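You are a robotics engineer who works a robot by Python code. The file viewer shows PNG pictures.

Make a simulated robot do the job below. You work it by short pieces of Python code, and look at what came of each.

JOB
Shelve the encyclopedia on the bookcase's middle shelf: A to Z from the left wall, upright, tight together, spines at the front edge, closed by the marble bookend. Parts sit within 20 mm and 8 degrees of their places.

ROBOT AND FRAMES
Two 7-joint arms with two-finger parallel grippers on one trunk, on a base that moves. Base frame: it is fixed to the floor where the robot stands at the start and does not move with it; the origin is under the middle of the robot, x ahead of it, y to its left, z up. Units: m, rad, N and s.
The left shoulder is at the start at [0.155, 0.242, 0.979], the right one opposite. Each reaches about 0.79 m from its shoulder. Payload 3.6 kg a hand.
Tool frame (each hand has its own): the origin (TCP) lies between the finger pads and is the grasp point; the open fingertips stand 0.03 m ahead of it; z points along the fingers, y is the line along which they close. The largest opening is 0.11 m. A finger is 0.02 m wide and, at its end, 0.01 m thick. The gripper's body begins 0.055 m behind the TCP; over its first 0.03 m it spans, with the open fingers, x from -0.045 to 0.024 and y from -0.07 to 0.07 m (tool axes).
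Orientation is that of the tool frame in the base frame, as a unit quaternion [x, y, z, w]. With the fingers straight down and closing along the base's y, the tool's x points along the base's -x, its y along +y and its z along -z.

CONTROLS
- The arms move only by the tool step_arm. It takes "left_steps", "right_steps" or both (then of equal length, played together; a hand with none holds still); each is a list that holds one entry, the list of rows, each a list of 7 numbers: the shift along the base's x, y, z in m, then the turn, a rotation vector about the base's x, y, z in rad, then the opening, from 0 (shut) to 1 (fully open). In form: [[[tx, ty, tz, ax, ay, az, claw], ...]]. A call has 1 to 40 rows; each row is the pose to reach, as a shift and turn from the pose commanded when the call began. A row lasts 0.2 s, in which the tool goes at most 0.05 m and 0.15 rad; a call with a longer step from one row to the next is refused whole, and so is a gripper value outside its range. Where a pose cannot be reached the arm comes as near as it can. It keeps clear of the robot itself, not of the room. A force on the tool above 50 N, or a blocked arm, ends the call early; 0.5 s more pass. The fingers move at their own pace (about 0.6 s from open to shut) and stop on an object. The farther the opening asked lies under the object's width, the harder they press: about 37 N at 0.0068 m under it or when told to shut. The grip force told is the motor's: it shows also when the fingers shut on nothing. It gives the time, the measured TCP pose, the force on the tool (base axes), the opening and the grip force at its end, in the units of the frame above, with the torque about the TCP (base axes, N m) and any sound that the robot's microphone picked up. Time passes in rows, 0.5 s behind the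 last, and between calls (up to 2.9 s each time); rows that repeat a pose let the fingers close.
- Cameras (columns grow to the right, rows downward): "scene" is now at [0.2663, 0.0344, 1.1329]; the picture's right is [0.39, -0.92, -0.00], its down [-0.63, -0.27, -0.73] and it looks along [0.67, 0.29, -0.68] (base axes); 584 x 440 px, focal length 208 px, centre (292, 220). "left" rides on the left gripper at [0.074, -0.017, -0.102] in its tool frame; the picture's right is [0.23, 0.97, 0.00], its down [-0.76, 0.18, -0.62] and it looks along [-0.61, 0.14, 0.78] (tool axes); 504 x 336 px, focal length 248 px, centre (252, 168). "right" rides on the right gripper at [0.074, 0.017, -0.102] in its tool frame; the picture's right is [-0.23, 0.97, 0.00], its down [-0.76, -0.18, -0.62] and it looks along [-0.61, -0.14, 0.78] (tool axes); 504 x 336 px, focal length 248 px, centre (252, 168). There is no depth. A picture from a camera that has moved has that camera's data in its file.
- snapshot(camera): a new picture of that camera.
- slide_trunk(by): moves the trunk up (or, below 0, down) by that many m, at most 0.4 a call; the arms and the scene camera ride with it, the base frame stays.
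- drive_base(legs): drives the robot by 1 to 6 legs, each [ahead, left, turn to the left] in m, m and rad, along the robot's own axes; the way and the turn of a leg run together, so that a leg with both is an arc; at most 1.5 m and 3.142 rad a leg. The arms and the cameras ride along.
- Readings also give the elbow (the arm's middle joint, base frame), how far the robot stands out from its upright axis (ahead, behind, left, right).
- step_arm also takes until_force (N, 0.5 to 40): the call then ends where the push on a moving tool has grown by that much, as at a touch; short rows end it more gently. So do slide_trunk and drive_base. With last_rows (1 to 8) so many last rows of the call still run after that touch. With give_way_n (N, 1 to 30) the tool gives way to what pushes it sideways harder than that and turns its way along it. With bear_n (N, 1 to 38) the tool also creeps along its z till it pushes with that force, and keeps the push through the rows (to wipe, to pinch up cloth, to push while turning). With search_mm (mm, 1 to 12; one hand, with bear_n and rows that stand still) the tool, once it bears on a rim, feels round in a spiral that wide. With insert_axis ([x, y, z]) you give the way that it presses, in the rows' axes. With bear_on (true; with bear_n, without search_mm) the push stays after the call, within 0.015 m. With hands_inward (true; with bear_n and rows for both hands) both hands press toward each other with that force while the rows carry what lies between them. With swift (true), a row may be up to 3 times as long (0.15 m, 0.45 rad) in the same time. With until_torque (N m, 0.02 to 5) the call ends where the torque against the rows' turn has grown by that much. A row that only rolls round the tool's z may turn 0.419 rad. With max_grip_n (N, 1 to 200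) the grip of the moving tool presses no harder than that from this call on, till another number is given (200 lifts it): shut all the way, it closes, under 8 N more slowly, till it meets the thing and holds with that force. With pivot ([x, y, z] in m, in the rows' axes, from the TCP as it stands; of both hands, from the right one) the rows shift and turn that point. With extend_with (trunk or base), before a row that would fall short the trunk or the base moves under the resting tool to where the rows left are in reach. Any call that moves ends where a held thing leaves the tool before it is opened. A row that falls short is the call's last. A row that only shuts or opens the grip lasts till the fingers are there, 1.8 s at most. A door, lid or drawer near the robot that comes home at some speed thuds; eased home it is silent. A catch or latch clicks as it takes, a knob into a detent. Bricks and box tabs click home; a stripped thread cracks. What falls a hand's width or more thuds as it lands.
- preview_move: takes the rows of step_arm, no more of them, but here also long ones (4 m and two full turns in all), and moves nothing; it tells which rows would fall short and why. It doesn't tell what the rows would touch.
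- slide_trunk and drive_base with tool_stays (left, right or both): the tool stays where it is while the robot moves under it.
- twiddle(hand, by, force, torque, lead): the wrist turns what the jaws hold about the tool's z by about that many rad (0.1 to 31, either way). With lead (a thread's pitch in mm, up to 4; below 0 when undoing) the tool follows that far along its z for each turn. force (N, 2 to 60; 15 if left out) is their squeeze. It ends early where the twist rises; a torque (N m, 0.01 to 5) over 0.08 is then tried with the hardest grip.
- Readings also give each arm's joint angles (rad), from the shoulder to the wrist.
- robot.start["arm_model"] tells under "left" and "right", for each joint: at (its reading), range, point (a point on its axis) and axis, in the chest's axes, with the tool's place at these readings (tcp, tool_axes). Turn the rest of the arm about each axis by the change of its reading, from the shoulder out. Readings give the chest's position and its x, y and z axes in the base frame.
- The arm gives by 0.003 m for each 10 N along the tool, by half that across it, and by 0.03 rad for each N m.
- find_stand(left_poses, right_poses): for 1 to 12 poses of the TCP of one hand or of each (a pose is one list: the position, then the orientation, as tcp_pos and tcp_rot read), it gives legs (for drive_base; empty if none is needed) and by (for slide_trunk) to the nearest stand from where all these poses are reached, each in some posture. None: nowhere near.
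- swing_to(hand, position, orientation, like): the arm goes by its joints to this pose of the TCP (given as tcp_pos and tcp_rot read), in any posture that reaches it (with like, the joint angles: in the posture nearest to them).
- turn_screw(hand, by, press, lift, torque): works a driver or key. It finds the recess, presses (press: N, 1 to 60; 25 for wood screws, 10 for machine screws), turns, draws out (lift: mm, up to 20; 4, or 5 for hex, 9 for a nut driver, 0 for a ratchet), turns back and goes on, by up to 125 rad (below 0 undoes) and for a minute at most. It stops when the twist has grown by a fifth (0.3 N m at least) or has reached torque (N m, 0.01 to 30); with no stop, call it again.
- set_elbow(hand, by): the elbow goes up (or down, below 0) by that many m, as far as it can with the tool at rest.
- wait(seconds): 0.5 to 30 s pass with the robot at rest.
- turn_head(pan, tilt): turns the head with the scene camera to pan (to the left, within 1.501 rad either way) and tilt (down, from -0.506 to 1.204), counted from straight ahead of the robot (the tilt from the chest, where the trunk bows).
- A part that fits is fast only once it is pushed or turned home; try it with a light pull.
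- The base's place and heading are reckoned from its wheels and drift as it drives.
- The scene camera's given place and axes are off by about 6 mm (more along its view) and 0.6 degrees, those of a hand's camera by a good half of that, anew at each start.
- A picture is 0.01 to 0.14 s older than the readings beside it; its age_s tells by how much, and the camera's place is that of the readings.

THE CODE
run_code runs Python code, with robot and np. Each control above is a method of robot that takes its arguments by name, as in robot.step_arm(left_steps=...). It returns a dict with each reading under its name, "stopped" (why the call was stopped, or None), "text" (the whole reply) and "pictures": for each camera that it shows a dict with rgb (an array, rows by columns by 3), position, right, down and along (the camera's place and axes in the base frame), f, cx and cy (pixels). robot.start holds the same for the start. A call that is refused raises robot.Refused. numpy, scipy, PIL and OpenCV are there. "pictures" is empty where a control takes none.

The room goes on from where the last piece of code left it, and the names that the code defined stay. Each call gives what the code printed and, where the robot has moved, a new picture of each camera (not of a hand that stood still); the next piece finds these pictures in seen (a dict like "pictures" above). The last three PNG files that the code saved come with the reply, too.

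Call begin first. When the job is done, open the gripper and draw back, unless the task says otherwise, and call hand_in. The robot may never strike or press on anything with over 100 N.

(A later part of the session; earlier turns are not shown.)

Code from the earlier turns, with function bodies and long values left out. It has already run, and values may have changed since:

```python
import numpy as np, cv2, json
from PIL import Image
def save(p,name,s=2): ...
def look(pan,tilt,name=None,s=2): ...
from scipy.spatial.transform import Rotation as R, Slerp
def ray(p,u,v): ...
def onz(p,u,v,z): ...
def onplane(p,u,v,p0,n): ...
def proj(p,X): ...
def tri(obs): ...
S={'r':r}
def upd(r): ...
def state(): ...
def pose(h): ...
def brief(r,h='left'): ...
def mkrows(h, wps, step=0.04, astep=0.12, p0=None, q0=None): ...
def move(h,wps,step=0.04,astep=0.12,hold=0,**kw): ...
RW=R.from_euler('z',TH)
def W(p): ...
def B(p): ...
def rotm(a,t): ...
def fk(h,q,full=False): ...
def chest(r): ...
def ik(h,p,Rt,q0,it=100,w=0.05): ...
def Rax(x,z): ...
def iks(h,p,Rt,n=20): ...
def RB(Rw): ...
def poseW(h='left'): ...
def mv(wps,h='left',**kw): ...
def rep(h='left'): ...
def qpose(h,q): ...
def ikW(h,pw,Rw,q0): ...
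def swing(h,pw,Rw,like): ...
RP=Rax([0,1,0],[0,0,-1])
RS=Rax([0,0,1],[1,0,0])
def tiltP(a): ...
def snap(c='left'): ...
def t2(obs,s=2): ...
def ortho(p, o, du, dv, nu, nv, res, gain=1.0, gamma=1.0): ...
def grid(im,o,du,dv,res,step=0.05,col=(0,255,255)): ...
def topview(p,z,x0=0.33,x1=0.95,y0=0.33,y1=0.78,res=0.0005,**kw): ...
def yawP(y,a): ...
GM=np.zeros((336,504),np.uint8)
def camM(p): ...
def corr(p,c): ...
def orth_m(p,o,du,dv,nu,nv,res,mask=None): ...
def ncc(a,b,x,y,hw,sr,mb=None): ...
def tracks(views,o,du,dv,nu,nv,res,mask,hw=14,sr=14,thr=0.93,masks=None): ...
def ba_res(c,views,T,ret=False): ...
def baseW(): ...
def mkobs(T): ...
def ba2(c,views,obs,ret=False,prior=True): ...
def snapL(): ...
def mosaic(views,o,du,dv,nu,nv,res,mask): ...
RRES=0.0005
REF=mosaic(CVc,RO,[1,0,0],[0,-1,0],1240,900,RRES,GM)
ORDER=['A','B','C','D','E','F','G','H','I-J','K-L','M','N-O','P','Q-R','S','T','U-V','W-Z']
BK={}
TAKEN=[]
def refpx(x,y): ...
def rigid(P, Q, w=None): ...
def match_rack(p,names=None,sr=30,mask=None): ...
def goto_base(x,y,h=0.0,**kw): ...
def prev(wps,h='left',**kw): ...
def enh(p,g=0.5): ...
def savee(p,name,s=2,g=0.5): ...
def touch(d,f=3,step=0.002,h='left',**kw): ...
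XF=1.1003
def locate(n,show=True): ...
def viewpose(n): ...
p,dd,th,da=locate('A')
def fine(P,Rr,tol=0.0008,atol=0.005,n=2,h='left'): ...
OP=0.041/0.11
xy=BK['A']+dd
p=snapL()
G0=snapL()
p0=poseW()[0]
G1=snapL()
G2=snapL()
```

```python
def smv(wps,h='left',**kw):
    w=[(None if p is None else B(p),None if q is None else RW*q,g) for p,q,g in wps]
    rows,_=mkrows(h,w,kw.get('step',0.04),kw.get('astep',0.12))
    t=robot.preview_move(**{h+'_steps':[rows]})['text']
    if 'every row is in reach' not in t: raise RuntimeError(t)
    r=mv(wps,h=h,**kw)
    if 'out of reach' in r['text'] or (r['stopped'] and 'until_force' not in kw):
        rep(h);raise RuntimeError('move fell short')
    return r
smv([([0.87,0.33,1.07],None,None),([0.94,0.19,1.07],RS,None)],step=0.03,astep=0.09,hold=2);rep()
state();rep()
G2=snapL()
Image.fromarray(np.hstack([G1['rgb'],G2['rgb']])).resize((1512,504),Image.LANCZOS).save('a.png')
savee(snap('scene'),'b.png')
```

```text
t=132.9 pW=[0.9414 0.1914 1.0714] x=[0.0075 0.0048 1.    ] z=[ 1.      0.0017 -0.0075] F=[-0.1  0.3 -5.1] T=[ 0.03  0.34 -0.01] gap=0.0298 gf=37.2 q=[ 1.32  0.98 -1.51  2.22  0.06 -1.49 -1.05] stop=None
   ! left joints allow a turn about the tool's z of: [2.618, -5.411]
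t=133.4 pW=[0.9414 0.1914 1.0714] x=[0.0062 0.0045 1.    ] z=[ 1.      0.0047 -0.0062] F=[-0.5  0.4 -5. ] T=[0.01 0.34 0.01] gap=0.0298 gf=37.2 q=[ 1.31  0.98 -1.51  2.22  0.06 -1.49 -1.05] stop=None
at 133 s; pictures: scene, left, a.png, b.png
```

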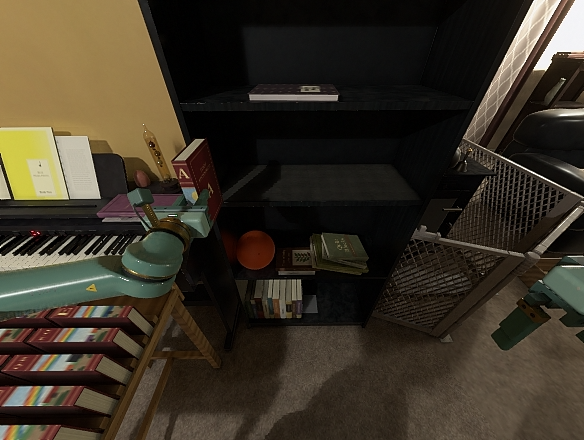

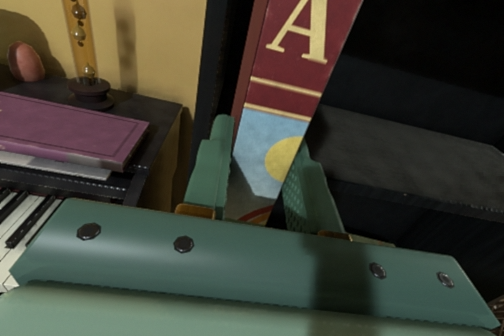

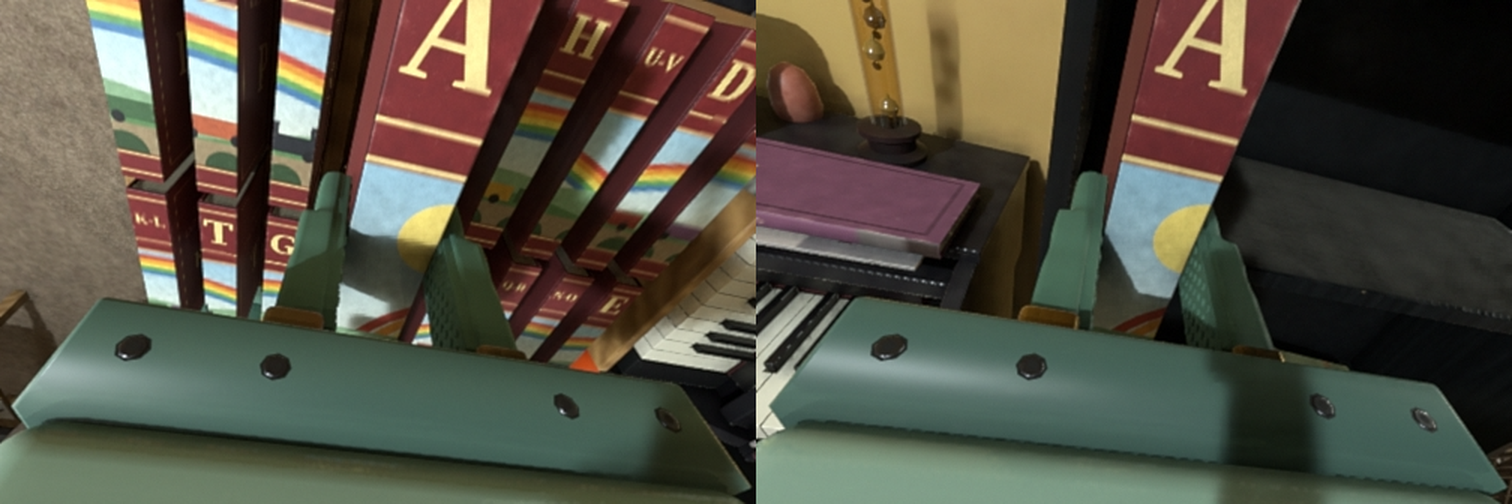

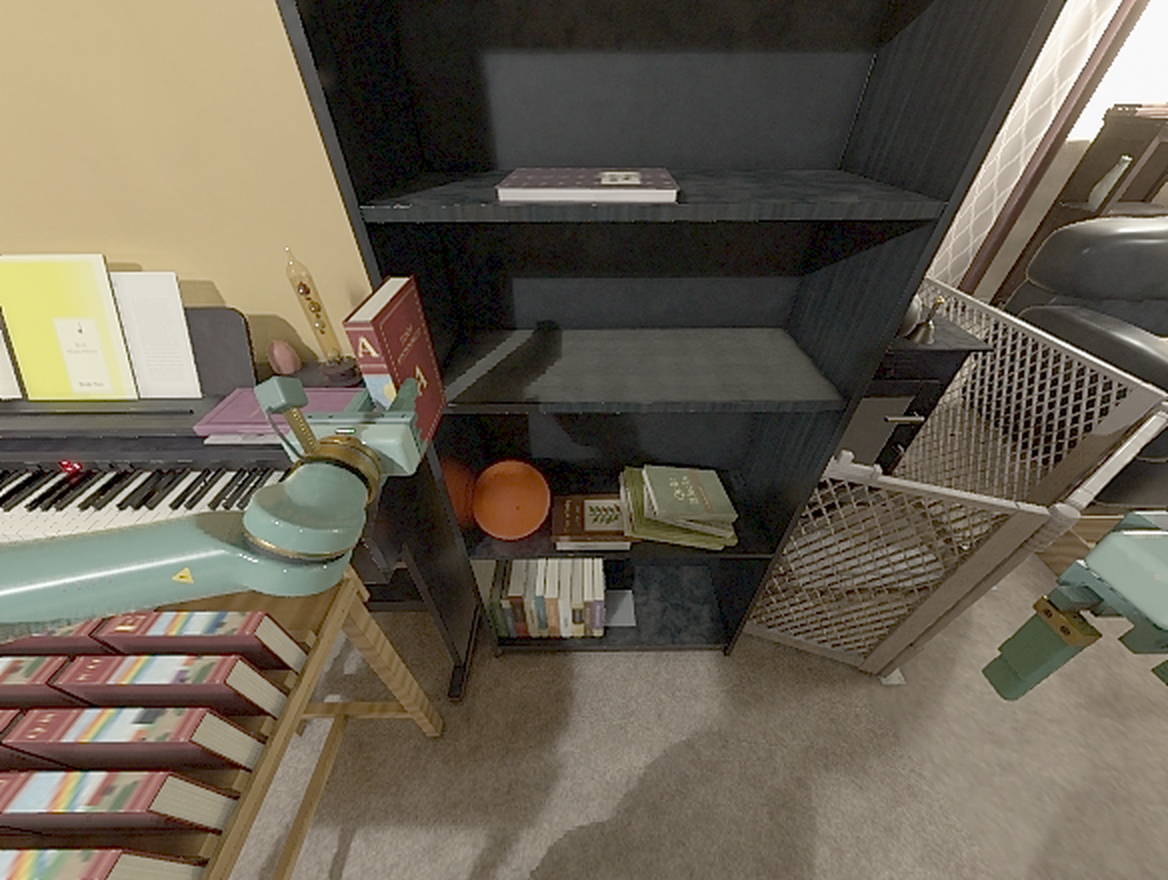

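```python
XI=1.0655
mv([([0.945,0.203,1.058],RS,None)],hold=1);fine(np.array([0.945,0.203,1.058]),RS);rep()
r=touch(np.array([XI,0.203,1.058])-poseW()[0],f=4,step=0.005)
assert not r['stopped']
fine(np.array([XI,0.203,1.058]),RS);rep()
r=touch([0,0,-0.02],f=2.5,step=0.001);state();rep()
savee(snapL(),'a.png');savee(snap('scene'),'b.png')
```

```text
t=135.3 pW=[0.9439 0.2023 1.0579] x=[-0.0072 -0.0062  1.    ] z=[ 1.     -0.0059  0.0072] F=[-0.3  0.8 -5.5] T=[ 0.01  0.32 -0.02] gap=0.0298 gf=37.4 q=[ 1.29  1.01 -1.53  2.19 -0.02 -1.42 -1.03] stop=None
   ! left joints allow a turn about the tool's z of: [2.618, -5.585]
t=140.7 pW=[1.0659 0.2048 1.0585] x=[-0.0058 -0.0058  1.    ] z=[ 1.     -0.0028  0.0058] F=[ 0.   1.3 -5.3] T=[-0.02  0.34 -0.03] gap=0.0298 gf=36.7 q=[ 1.42  0.8  -1.55  1.7  -0.07 -1.08 -1.08] stop=None
   ! left joints allow a turn about the tool's z of: [2.618, -5.411]
t=142.0 pW=[1.0651 0.2014 1.0579] x=[0.0003 0.0045 1.    ] z=[ 1.     -0.0055 -0.0003] F=[-0.1  0.3 -5.1] T=[-0.01  0.33  0.  ] gap=0.0298 gf=37.1 q=[ 1.42  0.79 -1.55  1.7  -0.06 -1.09 -1.07] stop=None
   ! left joints allow a turn about the tool's z of: [2.618, -5.236]
t=145.5 pW=[1.0647 0.2033 1.0469] x=[-0.0048  0.0017  1.    ] z=[ 1.     -0.0069  0.0048] F=[ 0.2  0.3 -2.7] T=[0.01 0.28 0.02] gap=0.0298 gf=36.8 q=[ 1.4   0.78 -1.55  1.68 -0.1  -1.08 -1.05] stop=stopped in row 15 (left hand): the force on the tool changed by as much as was asked; the commanded pose now lies on the row's line, as far along as the tool got
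   ! left joints allow a turn about the tool's z of: [2.618, -5.236]
   ! stopped in row 15 (left hand): the force on the tool changed by as much as was asked; the commanded pose now lies on the row's line, as far along as the tool got
t=146.0 pW=[1.0647 0.2033 1.0469] x=[-0.0034  0.0021  1.    ] z=[ 1.     -0.0072  0.0034] F=[-0.   0.7 -4.8] T=[0.04 0.26 0.03] gap=0.0298 gf=36.7 q=[ 1.4   0.78 -1.55  1.68 -0.1  -1.09 -1.05] stop=None
at 146 s; pictures: scene, left, a.png, b.png
```

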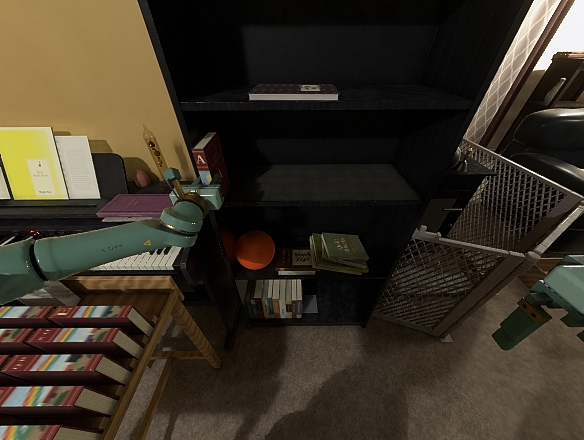

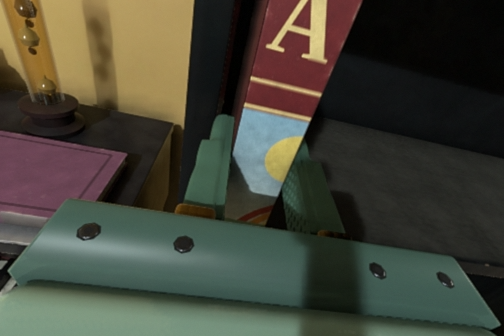

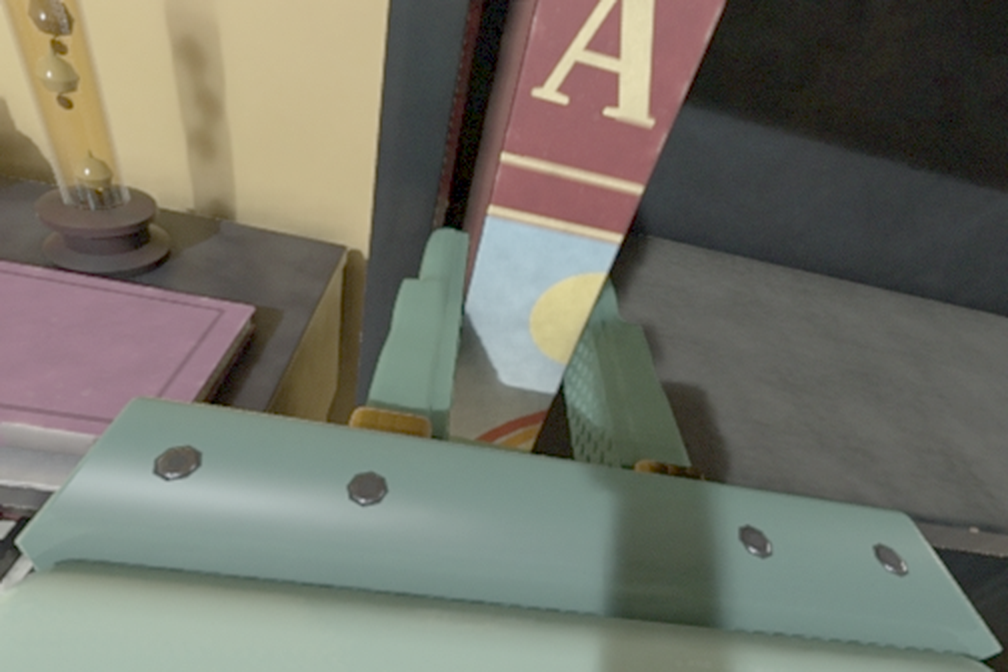

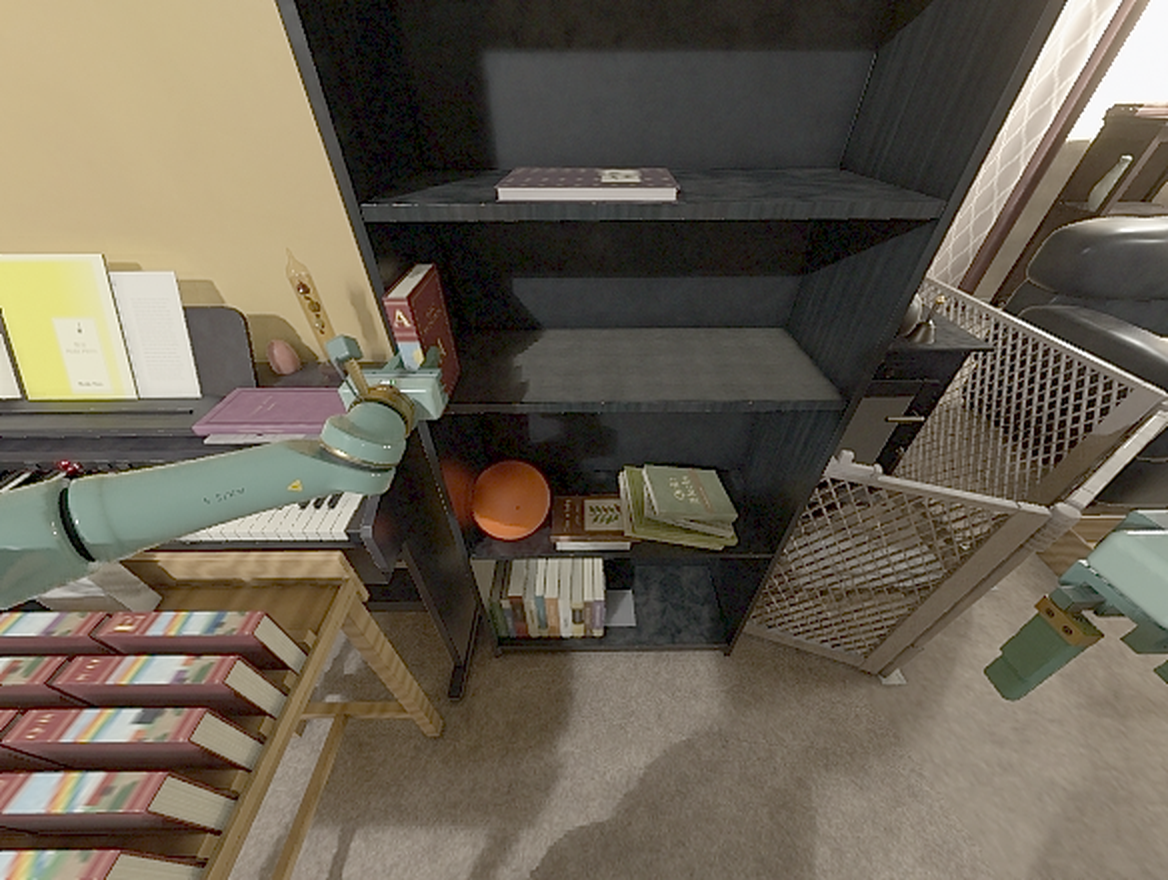

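```python
mv([([XI,0.204,1.0495],RS,None)],hold=1);rep()
r=touch([0,0.02,0],f=2.5,step=0.001);state();rep()
r=touch([0,0,-0.008],f=5,step=0.0007);state();rep()
savee(snapL(),'a.png')
```

```text
t=146.6 pW=[1.0661 0.204  1.0475] x=[0.0086 0.0007 1.    ] z=[ 1.      0.003  -0.0086] F=[-0.4  0.5 -5.1] T=[-0.01  0.37  0.02] gap=0.0298 gf=37.0 q=[ 1.4   0.78 -1.54  1.68 -0.07 -1.09 -1.07] stop=None
   ! left joints allow a turn about the tool's z of: [2.618, -5.236]
t=149.9 pW=[1.0647 0.214  1.0469] x=[0.0055 0.0014 1.    ] z=[ 1.     -0.0011 -0.0055] F=[-0.1 -1.2 -4.6] T=[ 0.04  0.29 -0.13] gap=0.0298 gf=37.0 q=[ 1.4   0.81 -1.54  1.68 -0.09 -1.06 -1.06] stop=stopped in row 14 (left hand): the force on the tool changed by as much as was asked; the commanded pose now lies on the row's line, as far along as the tool got
   ! left joints allow a turn about the tool's z of: [2.618, -5.411]
   ! stopped in row 14 (left hand): the force on the tool changed by as much as was asked; the commanded pose now lies on the row's line, as far along as the tool got
t=150.4 pW=[1.0671 0.2138 1.0476] x=[0.0086 0.0007 1.    ] z=[ 1.      0.003  -0.0086] F=[-0.1 -0.5 -5. ] T=[-0.02  0.29 -0.04] gap=0.0298 gf=36.5 q=[ 1.4   0.8  -1.54  1.68 -0.09 -1.06 -1.06] stop=None
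t=152.1 pW=[1.0661 0.2135 1.046 ] x=[ 0.0003 -0.0014  1.    ] z=[ 1.      0.0003 -0.0003] F=[ 0.1  0.2 -0.6] T=[ 0.06  0.11 -0.1 ] gap=0.0298 gf=36.9 q=[ 1.4   0.8  -1.54  1.68 -0.11 -1.06 -1.05] stop=stopped in row 6 (left hand): the force on the tool changed by as much as was asked; the commanded pose now lies on the row's line, as far along as the tool got
   ! left joints allow a turn about the tool's z of: [2.618, -5.411]
   ! stopped in row 6 (left hand): the force on the tool changed by as much as was asked; the commanded pose now lies on the row's line, as far along as the tool got
t=152.6 pW=[1.0661 0.2135 1.046 ] x=[0. 0. 1.] z=[1.     0.0017 0.    ] F=[ 0.5  0.6 -0.3] T=[ 0.04  0.09 -0.1 ] gap=0.0298 gf=36.7 q=[ 1.4   0.8  -1.54  1.68 -0.11 -1.06 -1.05] stop=None
at 153 s; pictures: scene, left, a.png
```

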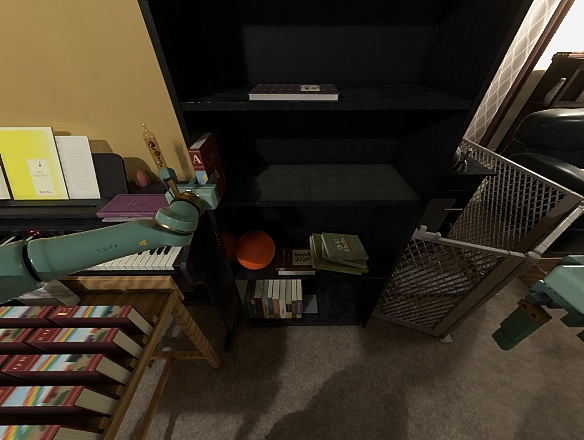

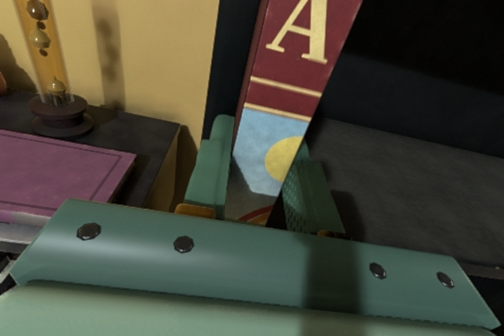

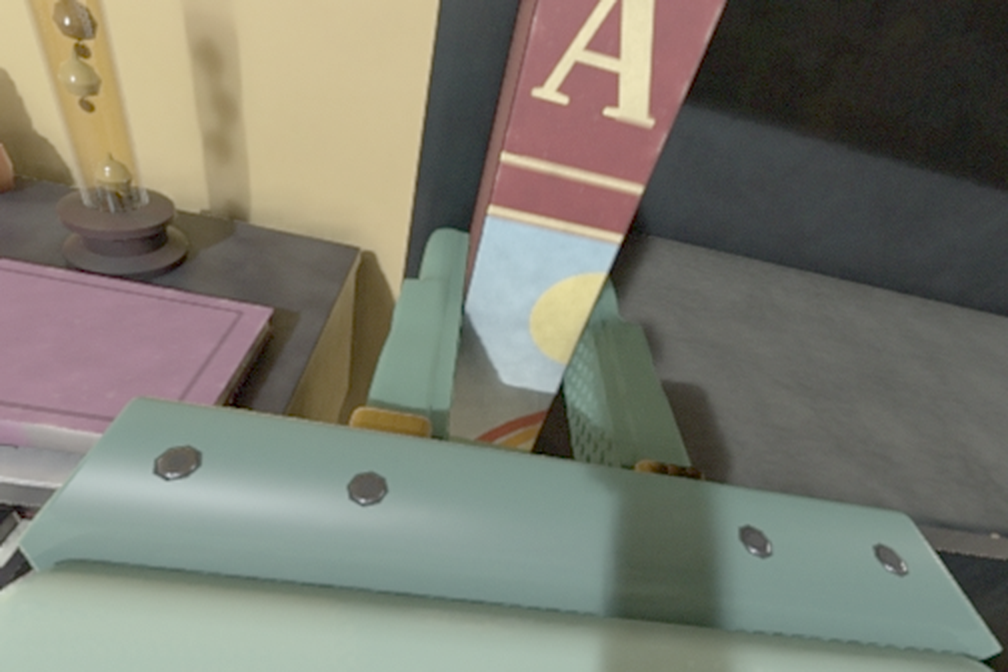

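```python
def release_push(xflush=None,zpush=1.02):
    xflush=XF if xflush is None else xflush
    p,q=poseW()
    mv([(None,None,0.044/0.11)],hold=1);rep()
    mv([(p+[-0.05,0,0],None,None)],step=0.015)
    pr=snapL()
    mv([([p[0]-0.05,p[1],zpush],RS,0.0)],hold=3)
    r=touch(np.array([xflush-0.03+0.001,p[1],zpush])-poseW()[0],f=12,step=0.003)
    pe=poseW()[0]
    mv([(pe+[-0.04,0,0],None,None)],step=0.02)
    return pr,pe
pr,pe=release_push()
mv([([0.97,0.19,1.06],RS,1.0)],hold=2);rep()
p=snapL();savee(p,'a.png',g=0.7);savee(snap('scene'),'b.png')
TAKEN.append('A')
```

```text
t=154.9 pW=[1.0656 0.2131 1.045 ] x=[0. 0. 1.] z=[1.     0.0017 0.    ] F=[-0.7  0.2 -0.3] T=[0.   0.04 0.02] gap=0.0437 gf=0.1 q=[ 1.39  0.8  -1.54  1.68 -0.11 -1.06 -1.05] stop=None
   ! left joints allow a turn about the tool's z of: [2.618, -5.411]
t=161.1 pW=[1.0717 0.2162 1.0223] x=[0.0014 0.0003 1.    ] z=[ 1.      0.0013 -0.0014] F=[-2.6 -1.1 -0.1] T=[-0.01 -0.02 -0.05] gap=0.0 gf=28.5 q=[ 1.35  0.78 -1.55  1.61 -0.18 -1.03 -1.  ] stop=None
   ! left joints allow a turn about the tool's z of: [2.793, -5.585]
t=162.9 pW=[0.9694 0.1884 1.0597] x=[0.0024 0.0021 1.    ] z=[ 1.     -0.0024 -0.0024] F=[-1.2 -0.3 -1.2] T=[0.01 0.   0.03] gap=0.1097 gf=0.0 q=[ 1.3   0.93 -1.5   2.1   0.02 -1.4  -1.07] stop=None
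   ! left joints allow a turn about the tool's z of: [2.618, -5.236]
at 163 s; pictures: scene, left, a.png, b.png
```

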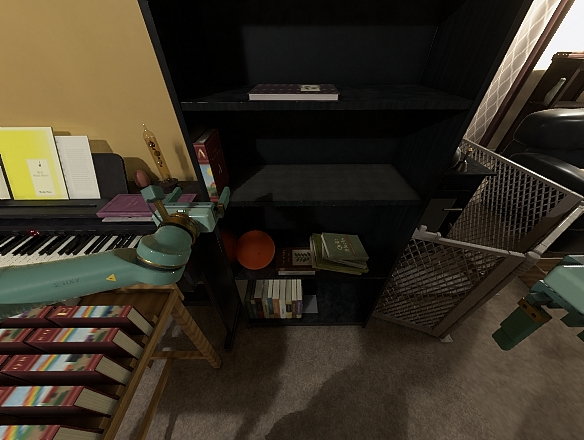

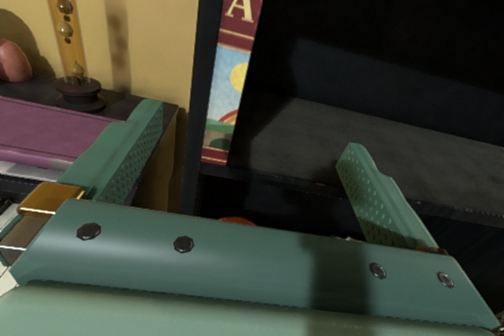

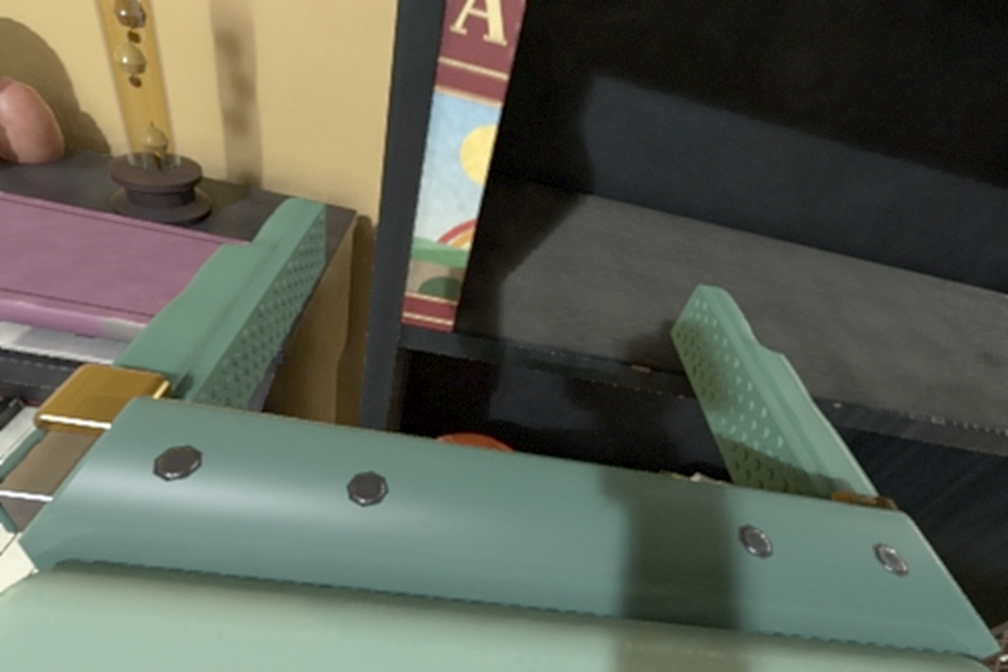

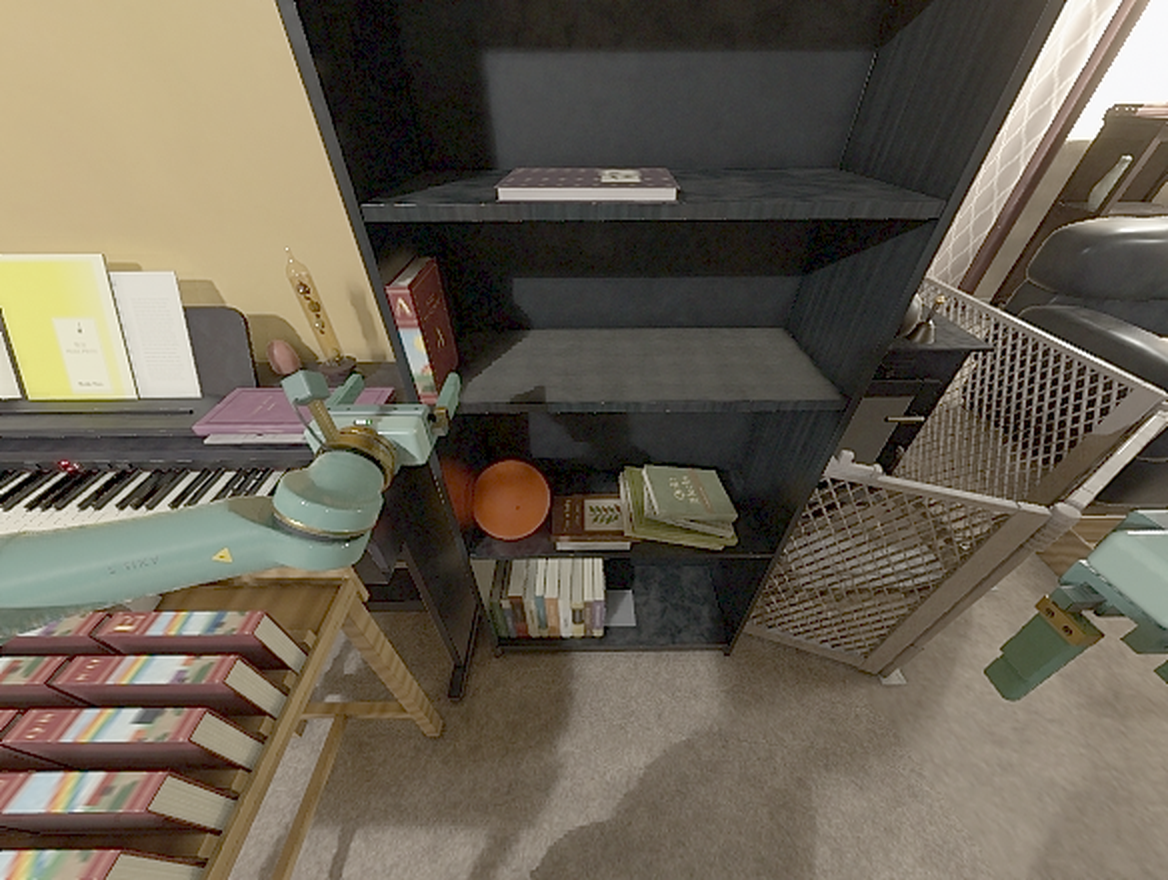

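```python
ZC=1.046
SH={'A':0.2135}
def shelf_meas(p,names,mask=None,xf=None,show=True,sr=24):
    xf=XF+0.001 if xf is None else xf
    o=[xf,0.29,1.19];im,m=orth_m(p,o,[0,-1,0],[0,0,-1],1500,600,RRES,GM if mask is None else mask)
    res={}
    for n in names:
        out=[]
        for dy in (0.066,0.035,0.012,-0.02,-0.045,-0.07):
            if n=='I-J' and dy>0.05: continue
            u,v=refpx(*(BK[n]+[0,dy]));t=cv2.getRectSubPix(REF,(53,61),(u,v))
            x=int(round((o[1]-SH[n])/RRES));y=int(round((o[2]-ZC-dy)/RRES))
            s=im[y-30-sr:y+31+sr,x-26-sr:x+27+sr]
            c=cv2.matchTemplate(s,t,cv2.TM_CCOEFF_NORMED);j,i=np.unravel_index(c.argmax(),c.shape)
            if i in(0,2*sr) or j in (0,2*sr) or c[j,i]<0.85: continue
            if m[y+j-sr-30:y+j-sr+31,x+i-sr-26:x+i-sr+27].min()==0: continue
            dx=0.5*(c[j,i-1]-c[j,i+1])/(c[j,i-1]-2*c[j,i]+c[j,i+1]);dv=0.5*(c[j-1,i]-c[j+1,i])/(c[j-1,i]-2*c[j,i]+c[j+1,i])
            Y=o[1]-(x+i-sr+dx)*RRES;Z=o[2]-(y+j-sr+dv)*RRES
            # slide along the ray to the known height -> depth
            cam=W(p['position']);d=np.array([xf,Y,Z])-cam
            out.append((dy,Y,Z-ZC-dy,*(cam+d*(ZC+dy-cam[2])/d[2])[:2]))
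        res[n]=np.array(out)
        if show and len(out):
            a=np.array(out);lo=a[a[:,0]<0]
            print(' ',n,'Y',a[:,1].round(4),'dz',a[:,2].round(4),'X(low)',lo[:,3].round(4))
    return res,grid(im,o,[0,-1,0],[0,0,-1],RRES)
res,im=shelf_meas(p,['A'])
RMID=Slerp([0,1],R.concatenate([RP,RS]))(0.5)
def via(): 
    b=baseW();return b
VIA1=np.array([0.80,0.52,1.06]);VIA2=np.array([0.89,0.36,1.07])
def to_rack(n):
    P,Rr=viewpose(n)
    smv([(VIA2,RMID,1.0),(VIA1,RP,1.0),(P,Rr,1.0)],step=0.045,astep=0.14,hold=2)
def grab(n):
    p,dd,th,da=locate(n);S['pv']=p
    assert dd is not None and np.linalg.norm(dd-da)<0.003 and abs(th)<0.02,(dd,da,th)
    xy=BK[n]+dd;S['xy']=xy
    smv([([*xy,0.885],RP,OP)],hold=2);fine(np.r_[xy,0.88],RP)
    r=touch(np.r_[xy,0.831]-poseW()[0],f=4,step=0.004)
    assert not r['stopped']
    mv([(None,None,0.0)],hold=2);rep()
    assert 0.027<S['r']['left_finger_gap']<0.033
    S['gp']=poseW();S['G0']=snapL();p0=S['gp'][0]
    r=mv([(p0+[0,0,0.03],None,None)],step=0.008,until_force=20);assert not r['stopped']
    smv([(np.r_[p0[:2],0.995],None,None)],step=0.025);rep()
    assert -7.5<S['r']['left_wrist_force'][2]<-3
    TAKEN.append(n)
to_rack('B');rep()
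grab('B')
```

```text
A Y [0.2132 0.2133 0.2132 0.2134 0.2136] dz [ 0.0002  0.0001  0.0002 -0.0002 -0.0004] X(low) [1.1017 1.1009 1.1007]
Traceback (most recent call last):
  File "code33", line 50, in <module>
    to_rack('B');rep()
    ~~~~~~~^^^^^
  File "code33", line 35, in to_rack
    smv([(VIA2,RMID,1.0),(VIA1,RP,1.0),(P,Rr,1.0)],step=0.045,astep=0.14,hold=2)
    ~~~^^^^^^^^^^^^^^^^^^^^^^^^^^^^^^^^^^^^^^^^^^^^^^^^^^^^^^^^^^^^^^^^^^^^^^^^^
  File "code29", line 6, in smv
    if 'every row is in reach' not in t: raise RuntimeError(t)
                                         ^^^^^^^^^^^^^^^^^^^^^
RuntimeError: left hand would fall short: row 22 (row 22: joint 4 at its end (1 is at the shoulder); short by 0.006 m and 0.017 rad; the last pose is in reach with the trunk moved by 0.05 m; with extend_with the robot looks for a place from which the rows are in reach)
at 163 s; pictures: scene
```

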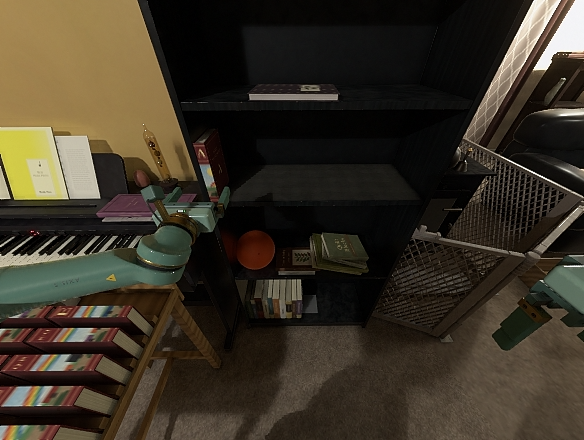

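```python
def viewpose(n):
    if BK[n][1]>0.6: return [BK[n][0],0.665,0.96],tiltP(0.3)
    return [BK[n][0],0.52,0.94],tiltP(0.05)
to_rack('B');rep()
grab('B')
```

```text
t=167.9 pW=[0.5898 0.5227 0.9394] x=[0.0017 0.9985 0.0545] z=[ 0.0024  0.0545 -0.9985] F=[ 0.4 -0.  -0.1] T=[0.01 0.   0.  ] gap=0.1097 gf=0.0 q=[ 1.5   2.14 -1.65  2.16  1.91 -1.53 -1.08] stop=None
   ! left joints allow a turn about the tool's z of: [2.094, -4.189]
match 13 th 0.0017 all [-0.001   0.0008] own 4 [[-0.001, 0.0007], [-0.0007, 0.0001], [-0.0008, 0.001], [-0.001, 0.0011]]
t=172.7 pW=[0.5809 0.4674 0.832 ] x=[ 0.      1.     -0.0017] z=[-0.001  -0.0017 -1.    ] F=[ 0.8  0.2 -0.1] T=[-0.02  0.01 -0.01] gap=0.0415 gf=0.1 q=[ 1.5   1.99 -2.04  2.19  1.53 -1.15 -0.96] stop=None
   ! left joints allow a turn about the tool's z of: [1.92, -3.84]
t=173.6 pW=[0.5815 0.4673 0.8319] x=[0.     1.     0.0007] z=[ 0.0027  0.0007 -1.    ] F=[1.7 0.2 0. ] T=[ 0.04 -0.24  0.  ] gap=0.0298 gf=36.8 q=[ 1.5   1.99 -2.04  2.19  1.53 -1.14 -0.97] stop=None
   ! left joints allow a turn about the tool's z of: [1.92, -3.84]
t=176.9 pW=[0.5826 0.4674 0.9935] x=[-0.0017  1.     -0.0014] z=[-0.0055 -0.0014 -1.    ] F=[ 0.1 -0.5 -5.8] T=[ 0.    0.   -0.01] gap=0.0298 gf=37.1 q=[ 1.44  2.2  -1.42  2.34  2.14 -1.68 -0.92] stop=None
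   ! left joints allow a turn about the tool's z of: [2.793, -4.712]
at 177 s; pictures: scene, left
```

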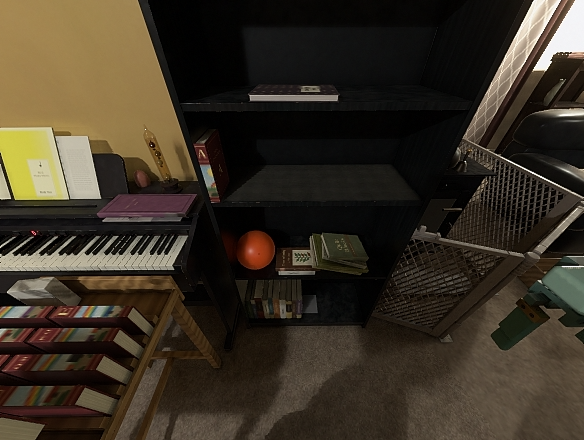

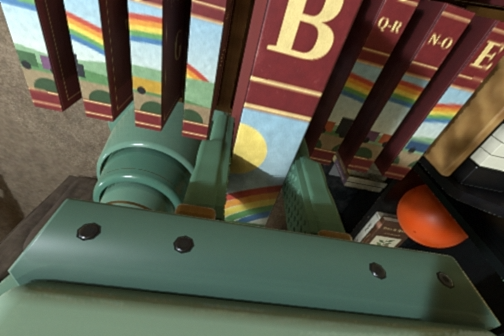

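```python
def quiet_touch(d,f,step):
    p,q=poseW();d=np.array(d,float)
    r=mv([(p+d,None,None)],step=max(step,np.linalg.norm(d)/39),until_force=f)
    p,q=poseW();print('   touch',d.round(3),'->',p,'F',W(r['left_wrist_force']).round(1),'T',W(r['left_torque']).round(2),'stopped' if r['stopped'] else 'free', [l for l in r['text'].split('\n') if any(w in l for w in ('sound','reach','thud','left the'))])
    return r
def carry(y):
    smv([(VIA1,RP,None),(VIA2,RMID,None),([0.94,max(y,0.1),1.065],RS,None),([0.945,y,1.055],RS,None)],step=0.035,astep=0.1,hold=1)
def place(n,yprev):
    y=yprev-0.037;xi=XF-0.035
    fine(np.array([xi-0.12,y,1.055]),RS,n=1)
    assert -7.5<S['r']['left_wrist_force'][2]<-3
    r=quiet_touch(np.array([xi,y,1.054])-poseW()[0],4,0.005);assert not r['stopped']
    fine(np.array([xi,y,1.050]),RS,n=2)
    r=quiet_touch([0,0.016,0],2.5,0.001);assert r['stopped']
    yc=poseW()[0][1]
    r=quiet_touch([0,0,-0.01],4.5,0.0008);assert r['stopped']
    p,q=poseW();print('   set at',p,'pitch',round(yprev-p[1],4),'rot',(q*RS.inv()).as_rotvec().round(3))
    assert abs(yprev-p[1]-0.03)<0.005
    SH[n]=p[1]
def finish(n,k=4):
    p,q=poseW();y=p[1]
    mv([(None,None,0.044/0.11)],hold=1)
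    mv([([p[0]-0.05,y,p[2]],None,None)],step=0.015)
    mv([([p[0]-0.05,y,1.02],RS,0.0)],hold=3)
    fine(np.array([XF-0.078,y,1.02]),RS,n=1)
    r=quiet_touch(np.array([XF-0.03+0.0005,y,1.02])-poseW()[0],12,0.003)
    pe=poseW()[0]
    mv([(pe+[-0.04,0,0],None,None),([0.97,y,1.07],RS,1.0)],step=0.025,hold=3)
    p=snapL();i=ORDER.index(n)
    res,im=shelf_meas(p,ORDER[max(0,i-k+1):i+1])
    if len(res[n]): SH[n]=float(np.median(res[n][:,1]))
    S['ps']=p;S['res']=res
    return res,im
carry(SH['A']-0.037);place('B',SH['A']);res,im=finish('B')
savee(S['ps'],'a.png',g=0.7)
```

```text
touch [ 0.12   0.002 -0.002] -> [1.0646 0.1744 1.0554] F [ 0.3  0.1 -5.4] T [-0.01  0.35  0.01] free []
   touch [0.    0.016 0.   ] -> [1.0662 0.1845 1.0484] F [-0.1 -0.5 -5.5] T [ 0.01  0.28 -0.05] stopped []
   touch [ 0.    0.   -0.01] -> [1.0645 0.1831 1.0465] F [-1.8 -0.7 -0.5] T [ 0.03  0.31 -0.01] stopped []
   set at [1.0645 0.1831 1.0465] pitch 0.0304 rot [ 0.001 -0.003 -0.007]
   touch [0.048 0.    0.   ] -> [1.069  0.1823 1.0222] F [-1.6 -0.2 -0.5] T [0. 0. 0.] free []
  A Y [0.2144 0.2144 0.2145 0.2148 0.2145] dz [ 0.0004  0.0004  0.0001 -0.0002 -0.0001] X(low) [1.1014 1.101  1.1012]
  B Y [0.1835 0.1828 0.1827 0.1831 0.1827] dz [ 0.0007  0.0004  0.0001 -0.0004 -0.0001] X(low) [1.1006 1.1011]
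at 206 s; pictures: scene, left, a.png
```

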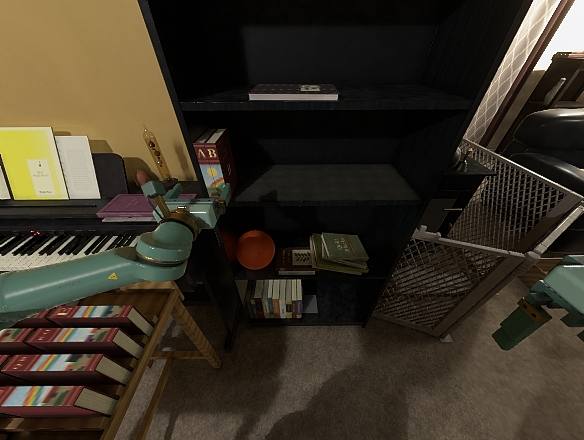

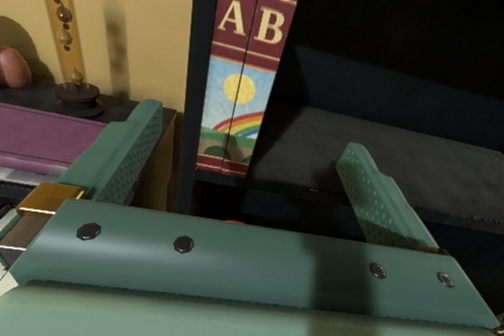

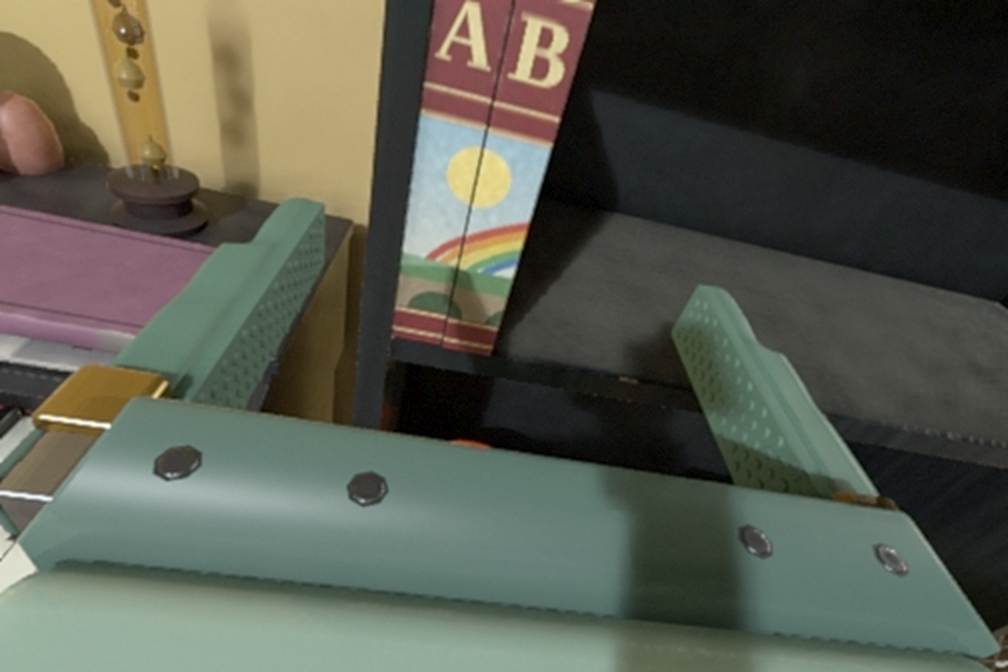

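```python
def cycle(n):
    prevn=ORDER[ORDER.index(n)-1];print('==',n)
    to_rack(n);grab(n);carry(SH[prevn]-0.037);place(n,SH[prevn]);return finish(n)
cycle('C');res,im=cycle('D')
savee(S['ps'],'a.png',g=0.7)
```

```text
== C
match 9 th 0.0015 all [-0.001   0.0016] own 4 [[-0.001, 0.0015], [-0.0008, 0.0009], [-0.0008, 0.0016], [-0.0011, 0.0017]]
t=215.7 pW=[0.6351 0.4661 0.8299] x=[0.     1.     0.0014] z=[-0.0062  0.0014 -1.    ] F=[-0.   0.9  0.4] T=[ 0.03 -0.01 -0.02] gap=0.0409 gf=0.0 q=[ 1.08  1.79 -1.63  2.09  1.61 -1.07 -0.9 ] stop=None
   ! left joints allow a turn about the tool's z of: [2.094, -3.84]
t=216.7 pW=[0.6352 0.4659 0.8301] x=[0.0011 1.     0.    ] z=[ 0.  0. -1.] F=[1.1 0.  1.4] T=[ 0.16 -0.14  0.1 ] gap=0.03 gf=37.2 q=[ 1.08  1.79 -1.63  2.09  1.6  -1.06 -0.9 ] stop=None
   ! left joints allow a turn about the tool's z of: [2.094, -3.84]
t=220.1 pW=[0.6359 0.4633 0.9958] x=[0.     1.     0.0003] z=[-0.0045  0.0003 -1.    ] F=[ 0.6  0.6 -5.5] T=[0.02 0.01 0.02] gap=0.03 gf=37.3 q=[ 1.2   2.04 -1.22  2.25  2.15 -1.6  -0.85] stop=None
   ! left joints allow a turn about the tool's z of: [2.269, -4.712]
   touch [ 0.121 -0.    -0.   ] -> [1.0651 0.1467 1.0541] F [-1.   0.4 -3.8] T [0.03 0.35 0.01] free []
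   touch [0.    0.016 0.   ] -> [1.0659 0.1534 1.0499] F [ 0.3  0.1 -5.5] T [ 0.06  0.35 -0.02] stopped []
   touch [ 0.    0.   -0.01] -> [1.066  0.1533 1.0453] F [ 1.3 -0.2 -0.2] T [0.01 0.   0.03] stopped []
   set at [1.066  0.1533 1.0453] pitch 0.0294 rot [ 0.001 -0.004 -0.001]
   touch [0.05  0.001 0.   ] -> [1.0707 0.1547 1.0195] F [-1.6  0.2 -0.1] T [-0.03  0.03  0.02] free []
  A Y [0.2126 0.2126 0.2125 0.2126 0.2124] dz [-0.0003 -0.0001  0.0001  0.      0.0001] X(low) [1.1014 1.1013 1.1014]
  B Y [0.1821 0.182  0.182  0.1824 0.1828] dz [-0.0002 -0.0004 -0.0006 -0.0006 -0.0007] X(low) [1.1001 1.1003 1.1004]
  C Y [0.1517 0.1513 0.1511 0.1515 0.1513] dz [0.0003 0.0003 0.0004 0.0002 0.0004] X(low) [1.1017 1.1019]
== D
match 11 th 0.0007 all [-0.0005  0.0018] own 4 [[-0.0011, 0.0013], [-0.001, 0.0018], [-0.0005, 0.0022], [-0.0004, 0.0023]]
t=260.9 pW=[0.7444 0.6672 0.8301] x=[-0.0044  1.      0.    ] z=[ 0.  0. -1.] F=[-0.4 -0.1 -0.1] T=[-0.02 -0.02  0.  ] gap=0.0407 gf=0.0 q=[ 0.87  1.36 -1.09  0.92  2.07 -1.41 -1.66] stop=None
   ! left joints allow a turn about the tool's z of: [1.222, -4.712]
t=261.9 pW=[0.7448 0.6657 0.8311] x=[-0.0017  1.      0.0007] z=[ 0.0027  0.0007 -1.    ] F=[ 1.4 -0.9  0.3] T=[ 0.01 -0.08 -0.01] gap=0.0298 gf=37.3 q=[ 0.88  1.36 -1.09  0.92  2.07 -1.41 -1.66] stop=None
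   ! left joints allow a turn about the tool's z of: [1.222, -4.712]
t=265.9 pW=[0.7445 0.6623 0.9946] x=[-0.0044  1.      0.    ] z=[ 0.  0. -1.] F=[ 0.8  0.4 -5.1] T=[ 0.04 -0.01 -0.01] gap=0.0298 gf=37.2 q=[ 1.1   1.53 -0.9   1.14  2.17 -1.96 -1.33] stop=None
   ! left joints allow a turn about the tool's z of: [1.571, -4.189]
   touch [ 0.12  -0.001 -0.002] -> [1.0664 0.1128 1.0526] F [-0.4 -0.8 -4.9] T [-0.01  0.32  0.02] free []
   touch [0.    0.016 0.   ] -> [1.0627 0.1239 1.0494] F [ 0.7 -1.  -5.5] T [ 0.03  0.26 -0.2 ] stopped []
   touch [ 0.    0.   -0.01] -> [1.0621 0.1236 1.0445] F [-0.5 -1.5 -3. ] T [-0.02  0.21 -0.08] stopped []
   set at [1.0621 0.1236 1.0445] pitch 0.0277 rot [ 0.    -0.006 -0.009]
   touch [ 0.049 -0.    -0.   ] -> [1.0683 0.1241 1.0189] F [-2.5 -0.6  0. ] T [ 0.01 -0.04  0.03] free []
  A Y [0.2135 0.2136] dz [-0.0003 -0.0003] X(low) []
  B Y [0.1831 0.1829 0.183  0.183  0.1835] dz [-0.0002 -0.0005 -0.001  -0.001  -0.0015] X(low) [1.0994 1.0998 1.0993]
  C Y [0.1529 0.1527 0.1527 0.1529 0.1532] dz [ 0.0004  0.0001 -0.0001 -0.0001 -0.    ] X(low) [1.1011 1.1012 1.1012]
  D Y [0.1229 0.1227 0.1233] dz [-0.0008 -0.001  -0.0015] X(low) [1.0984]
at 296 s; pictures: scene, left, a.png
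```

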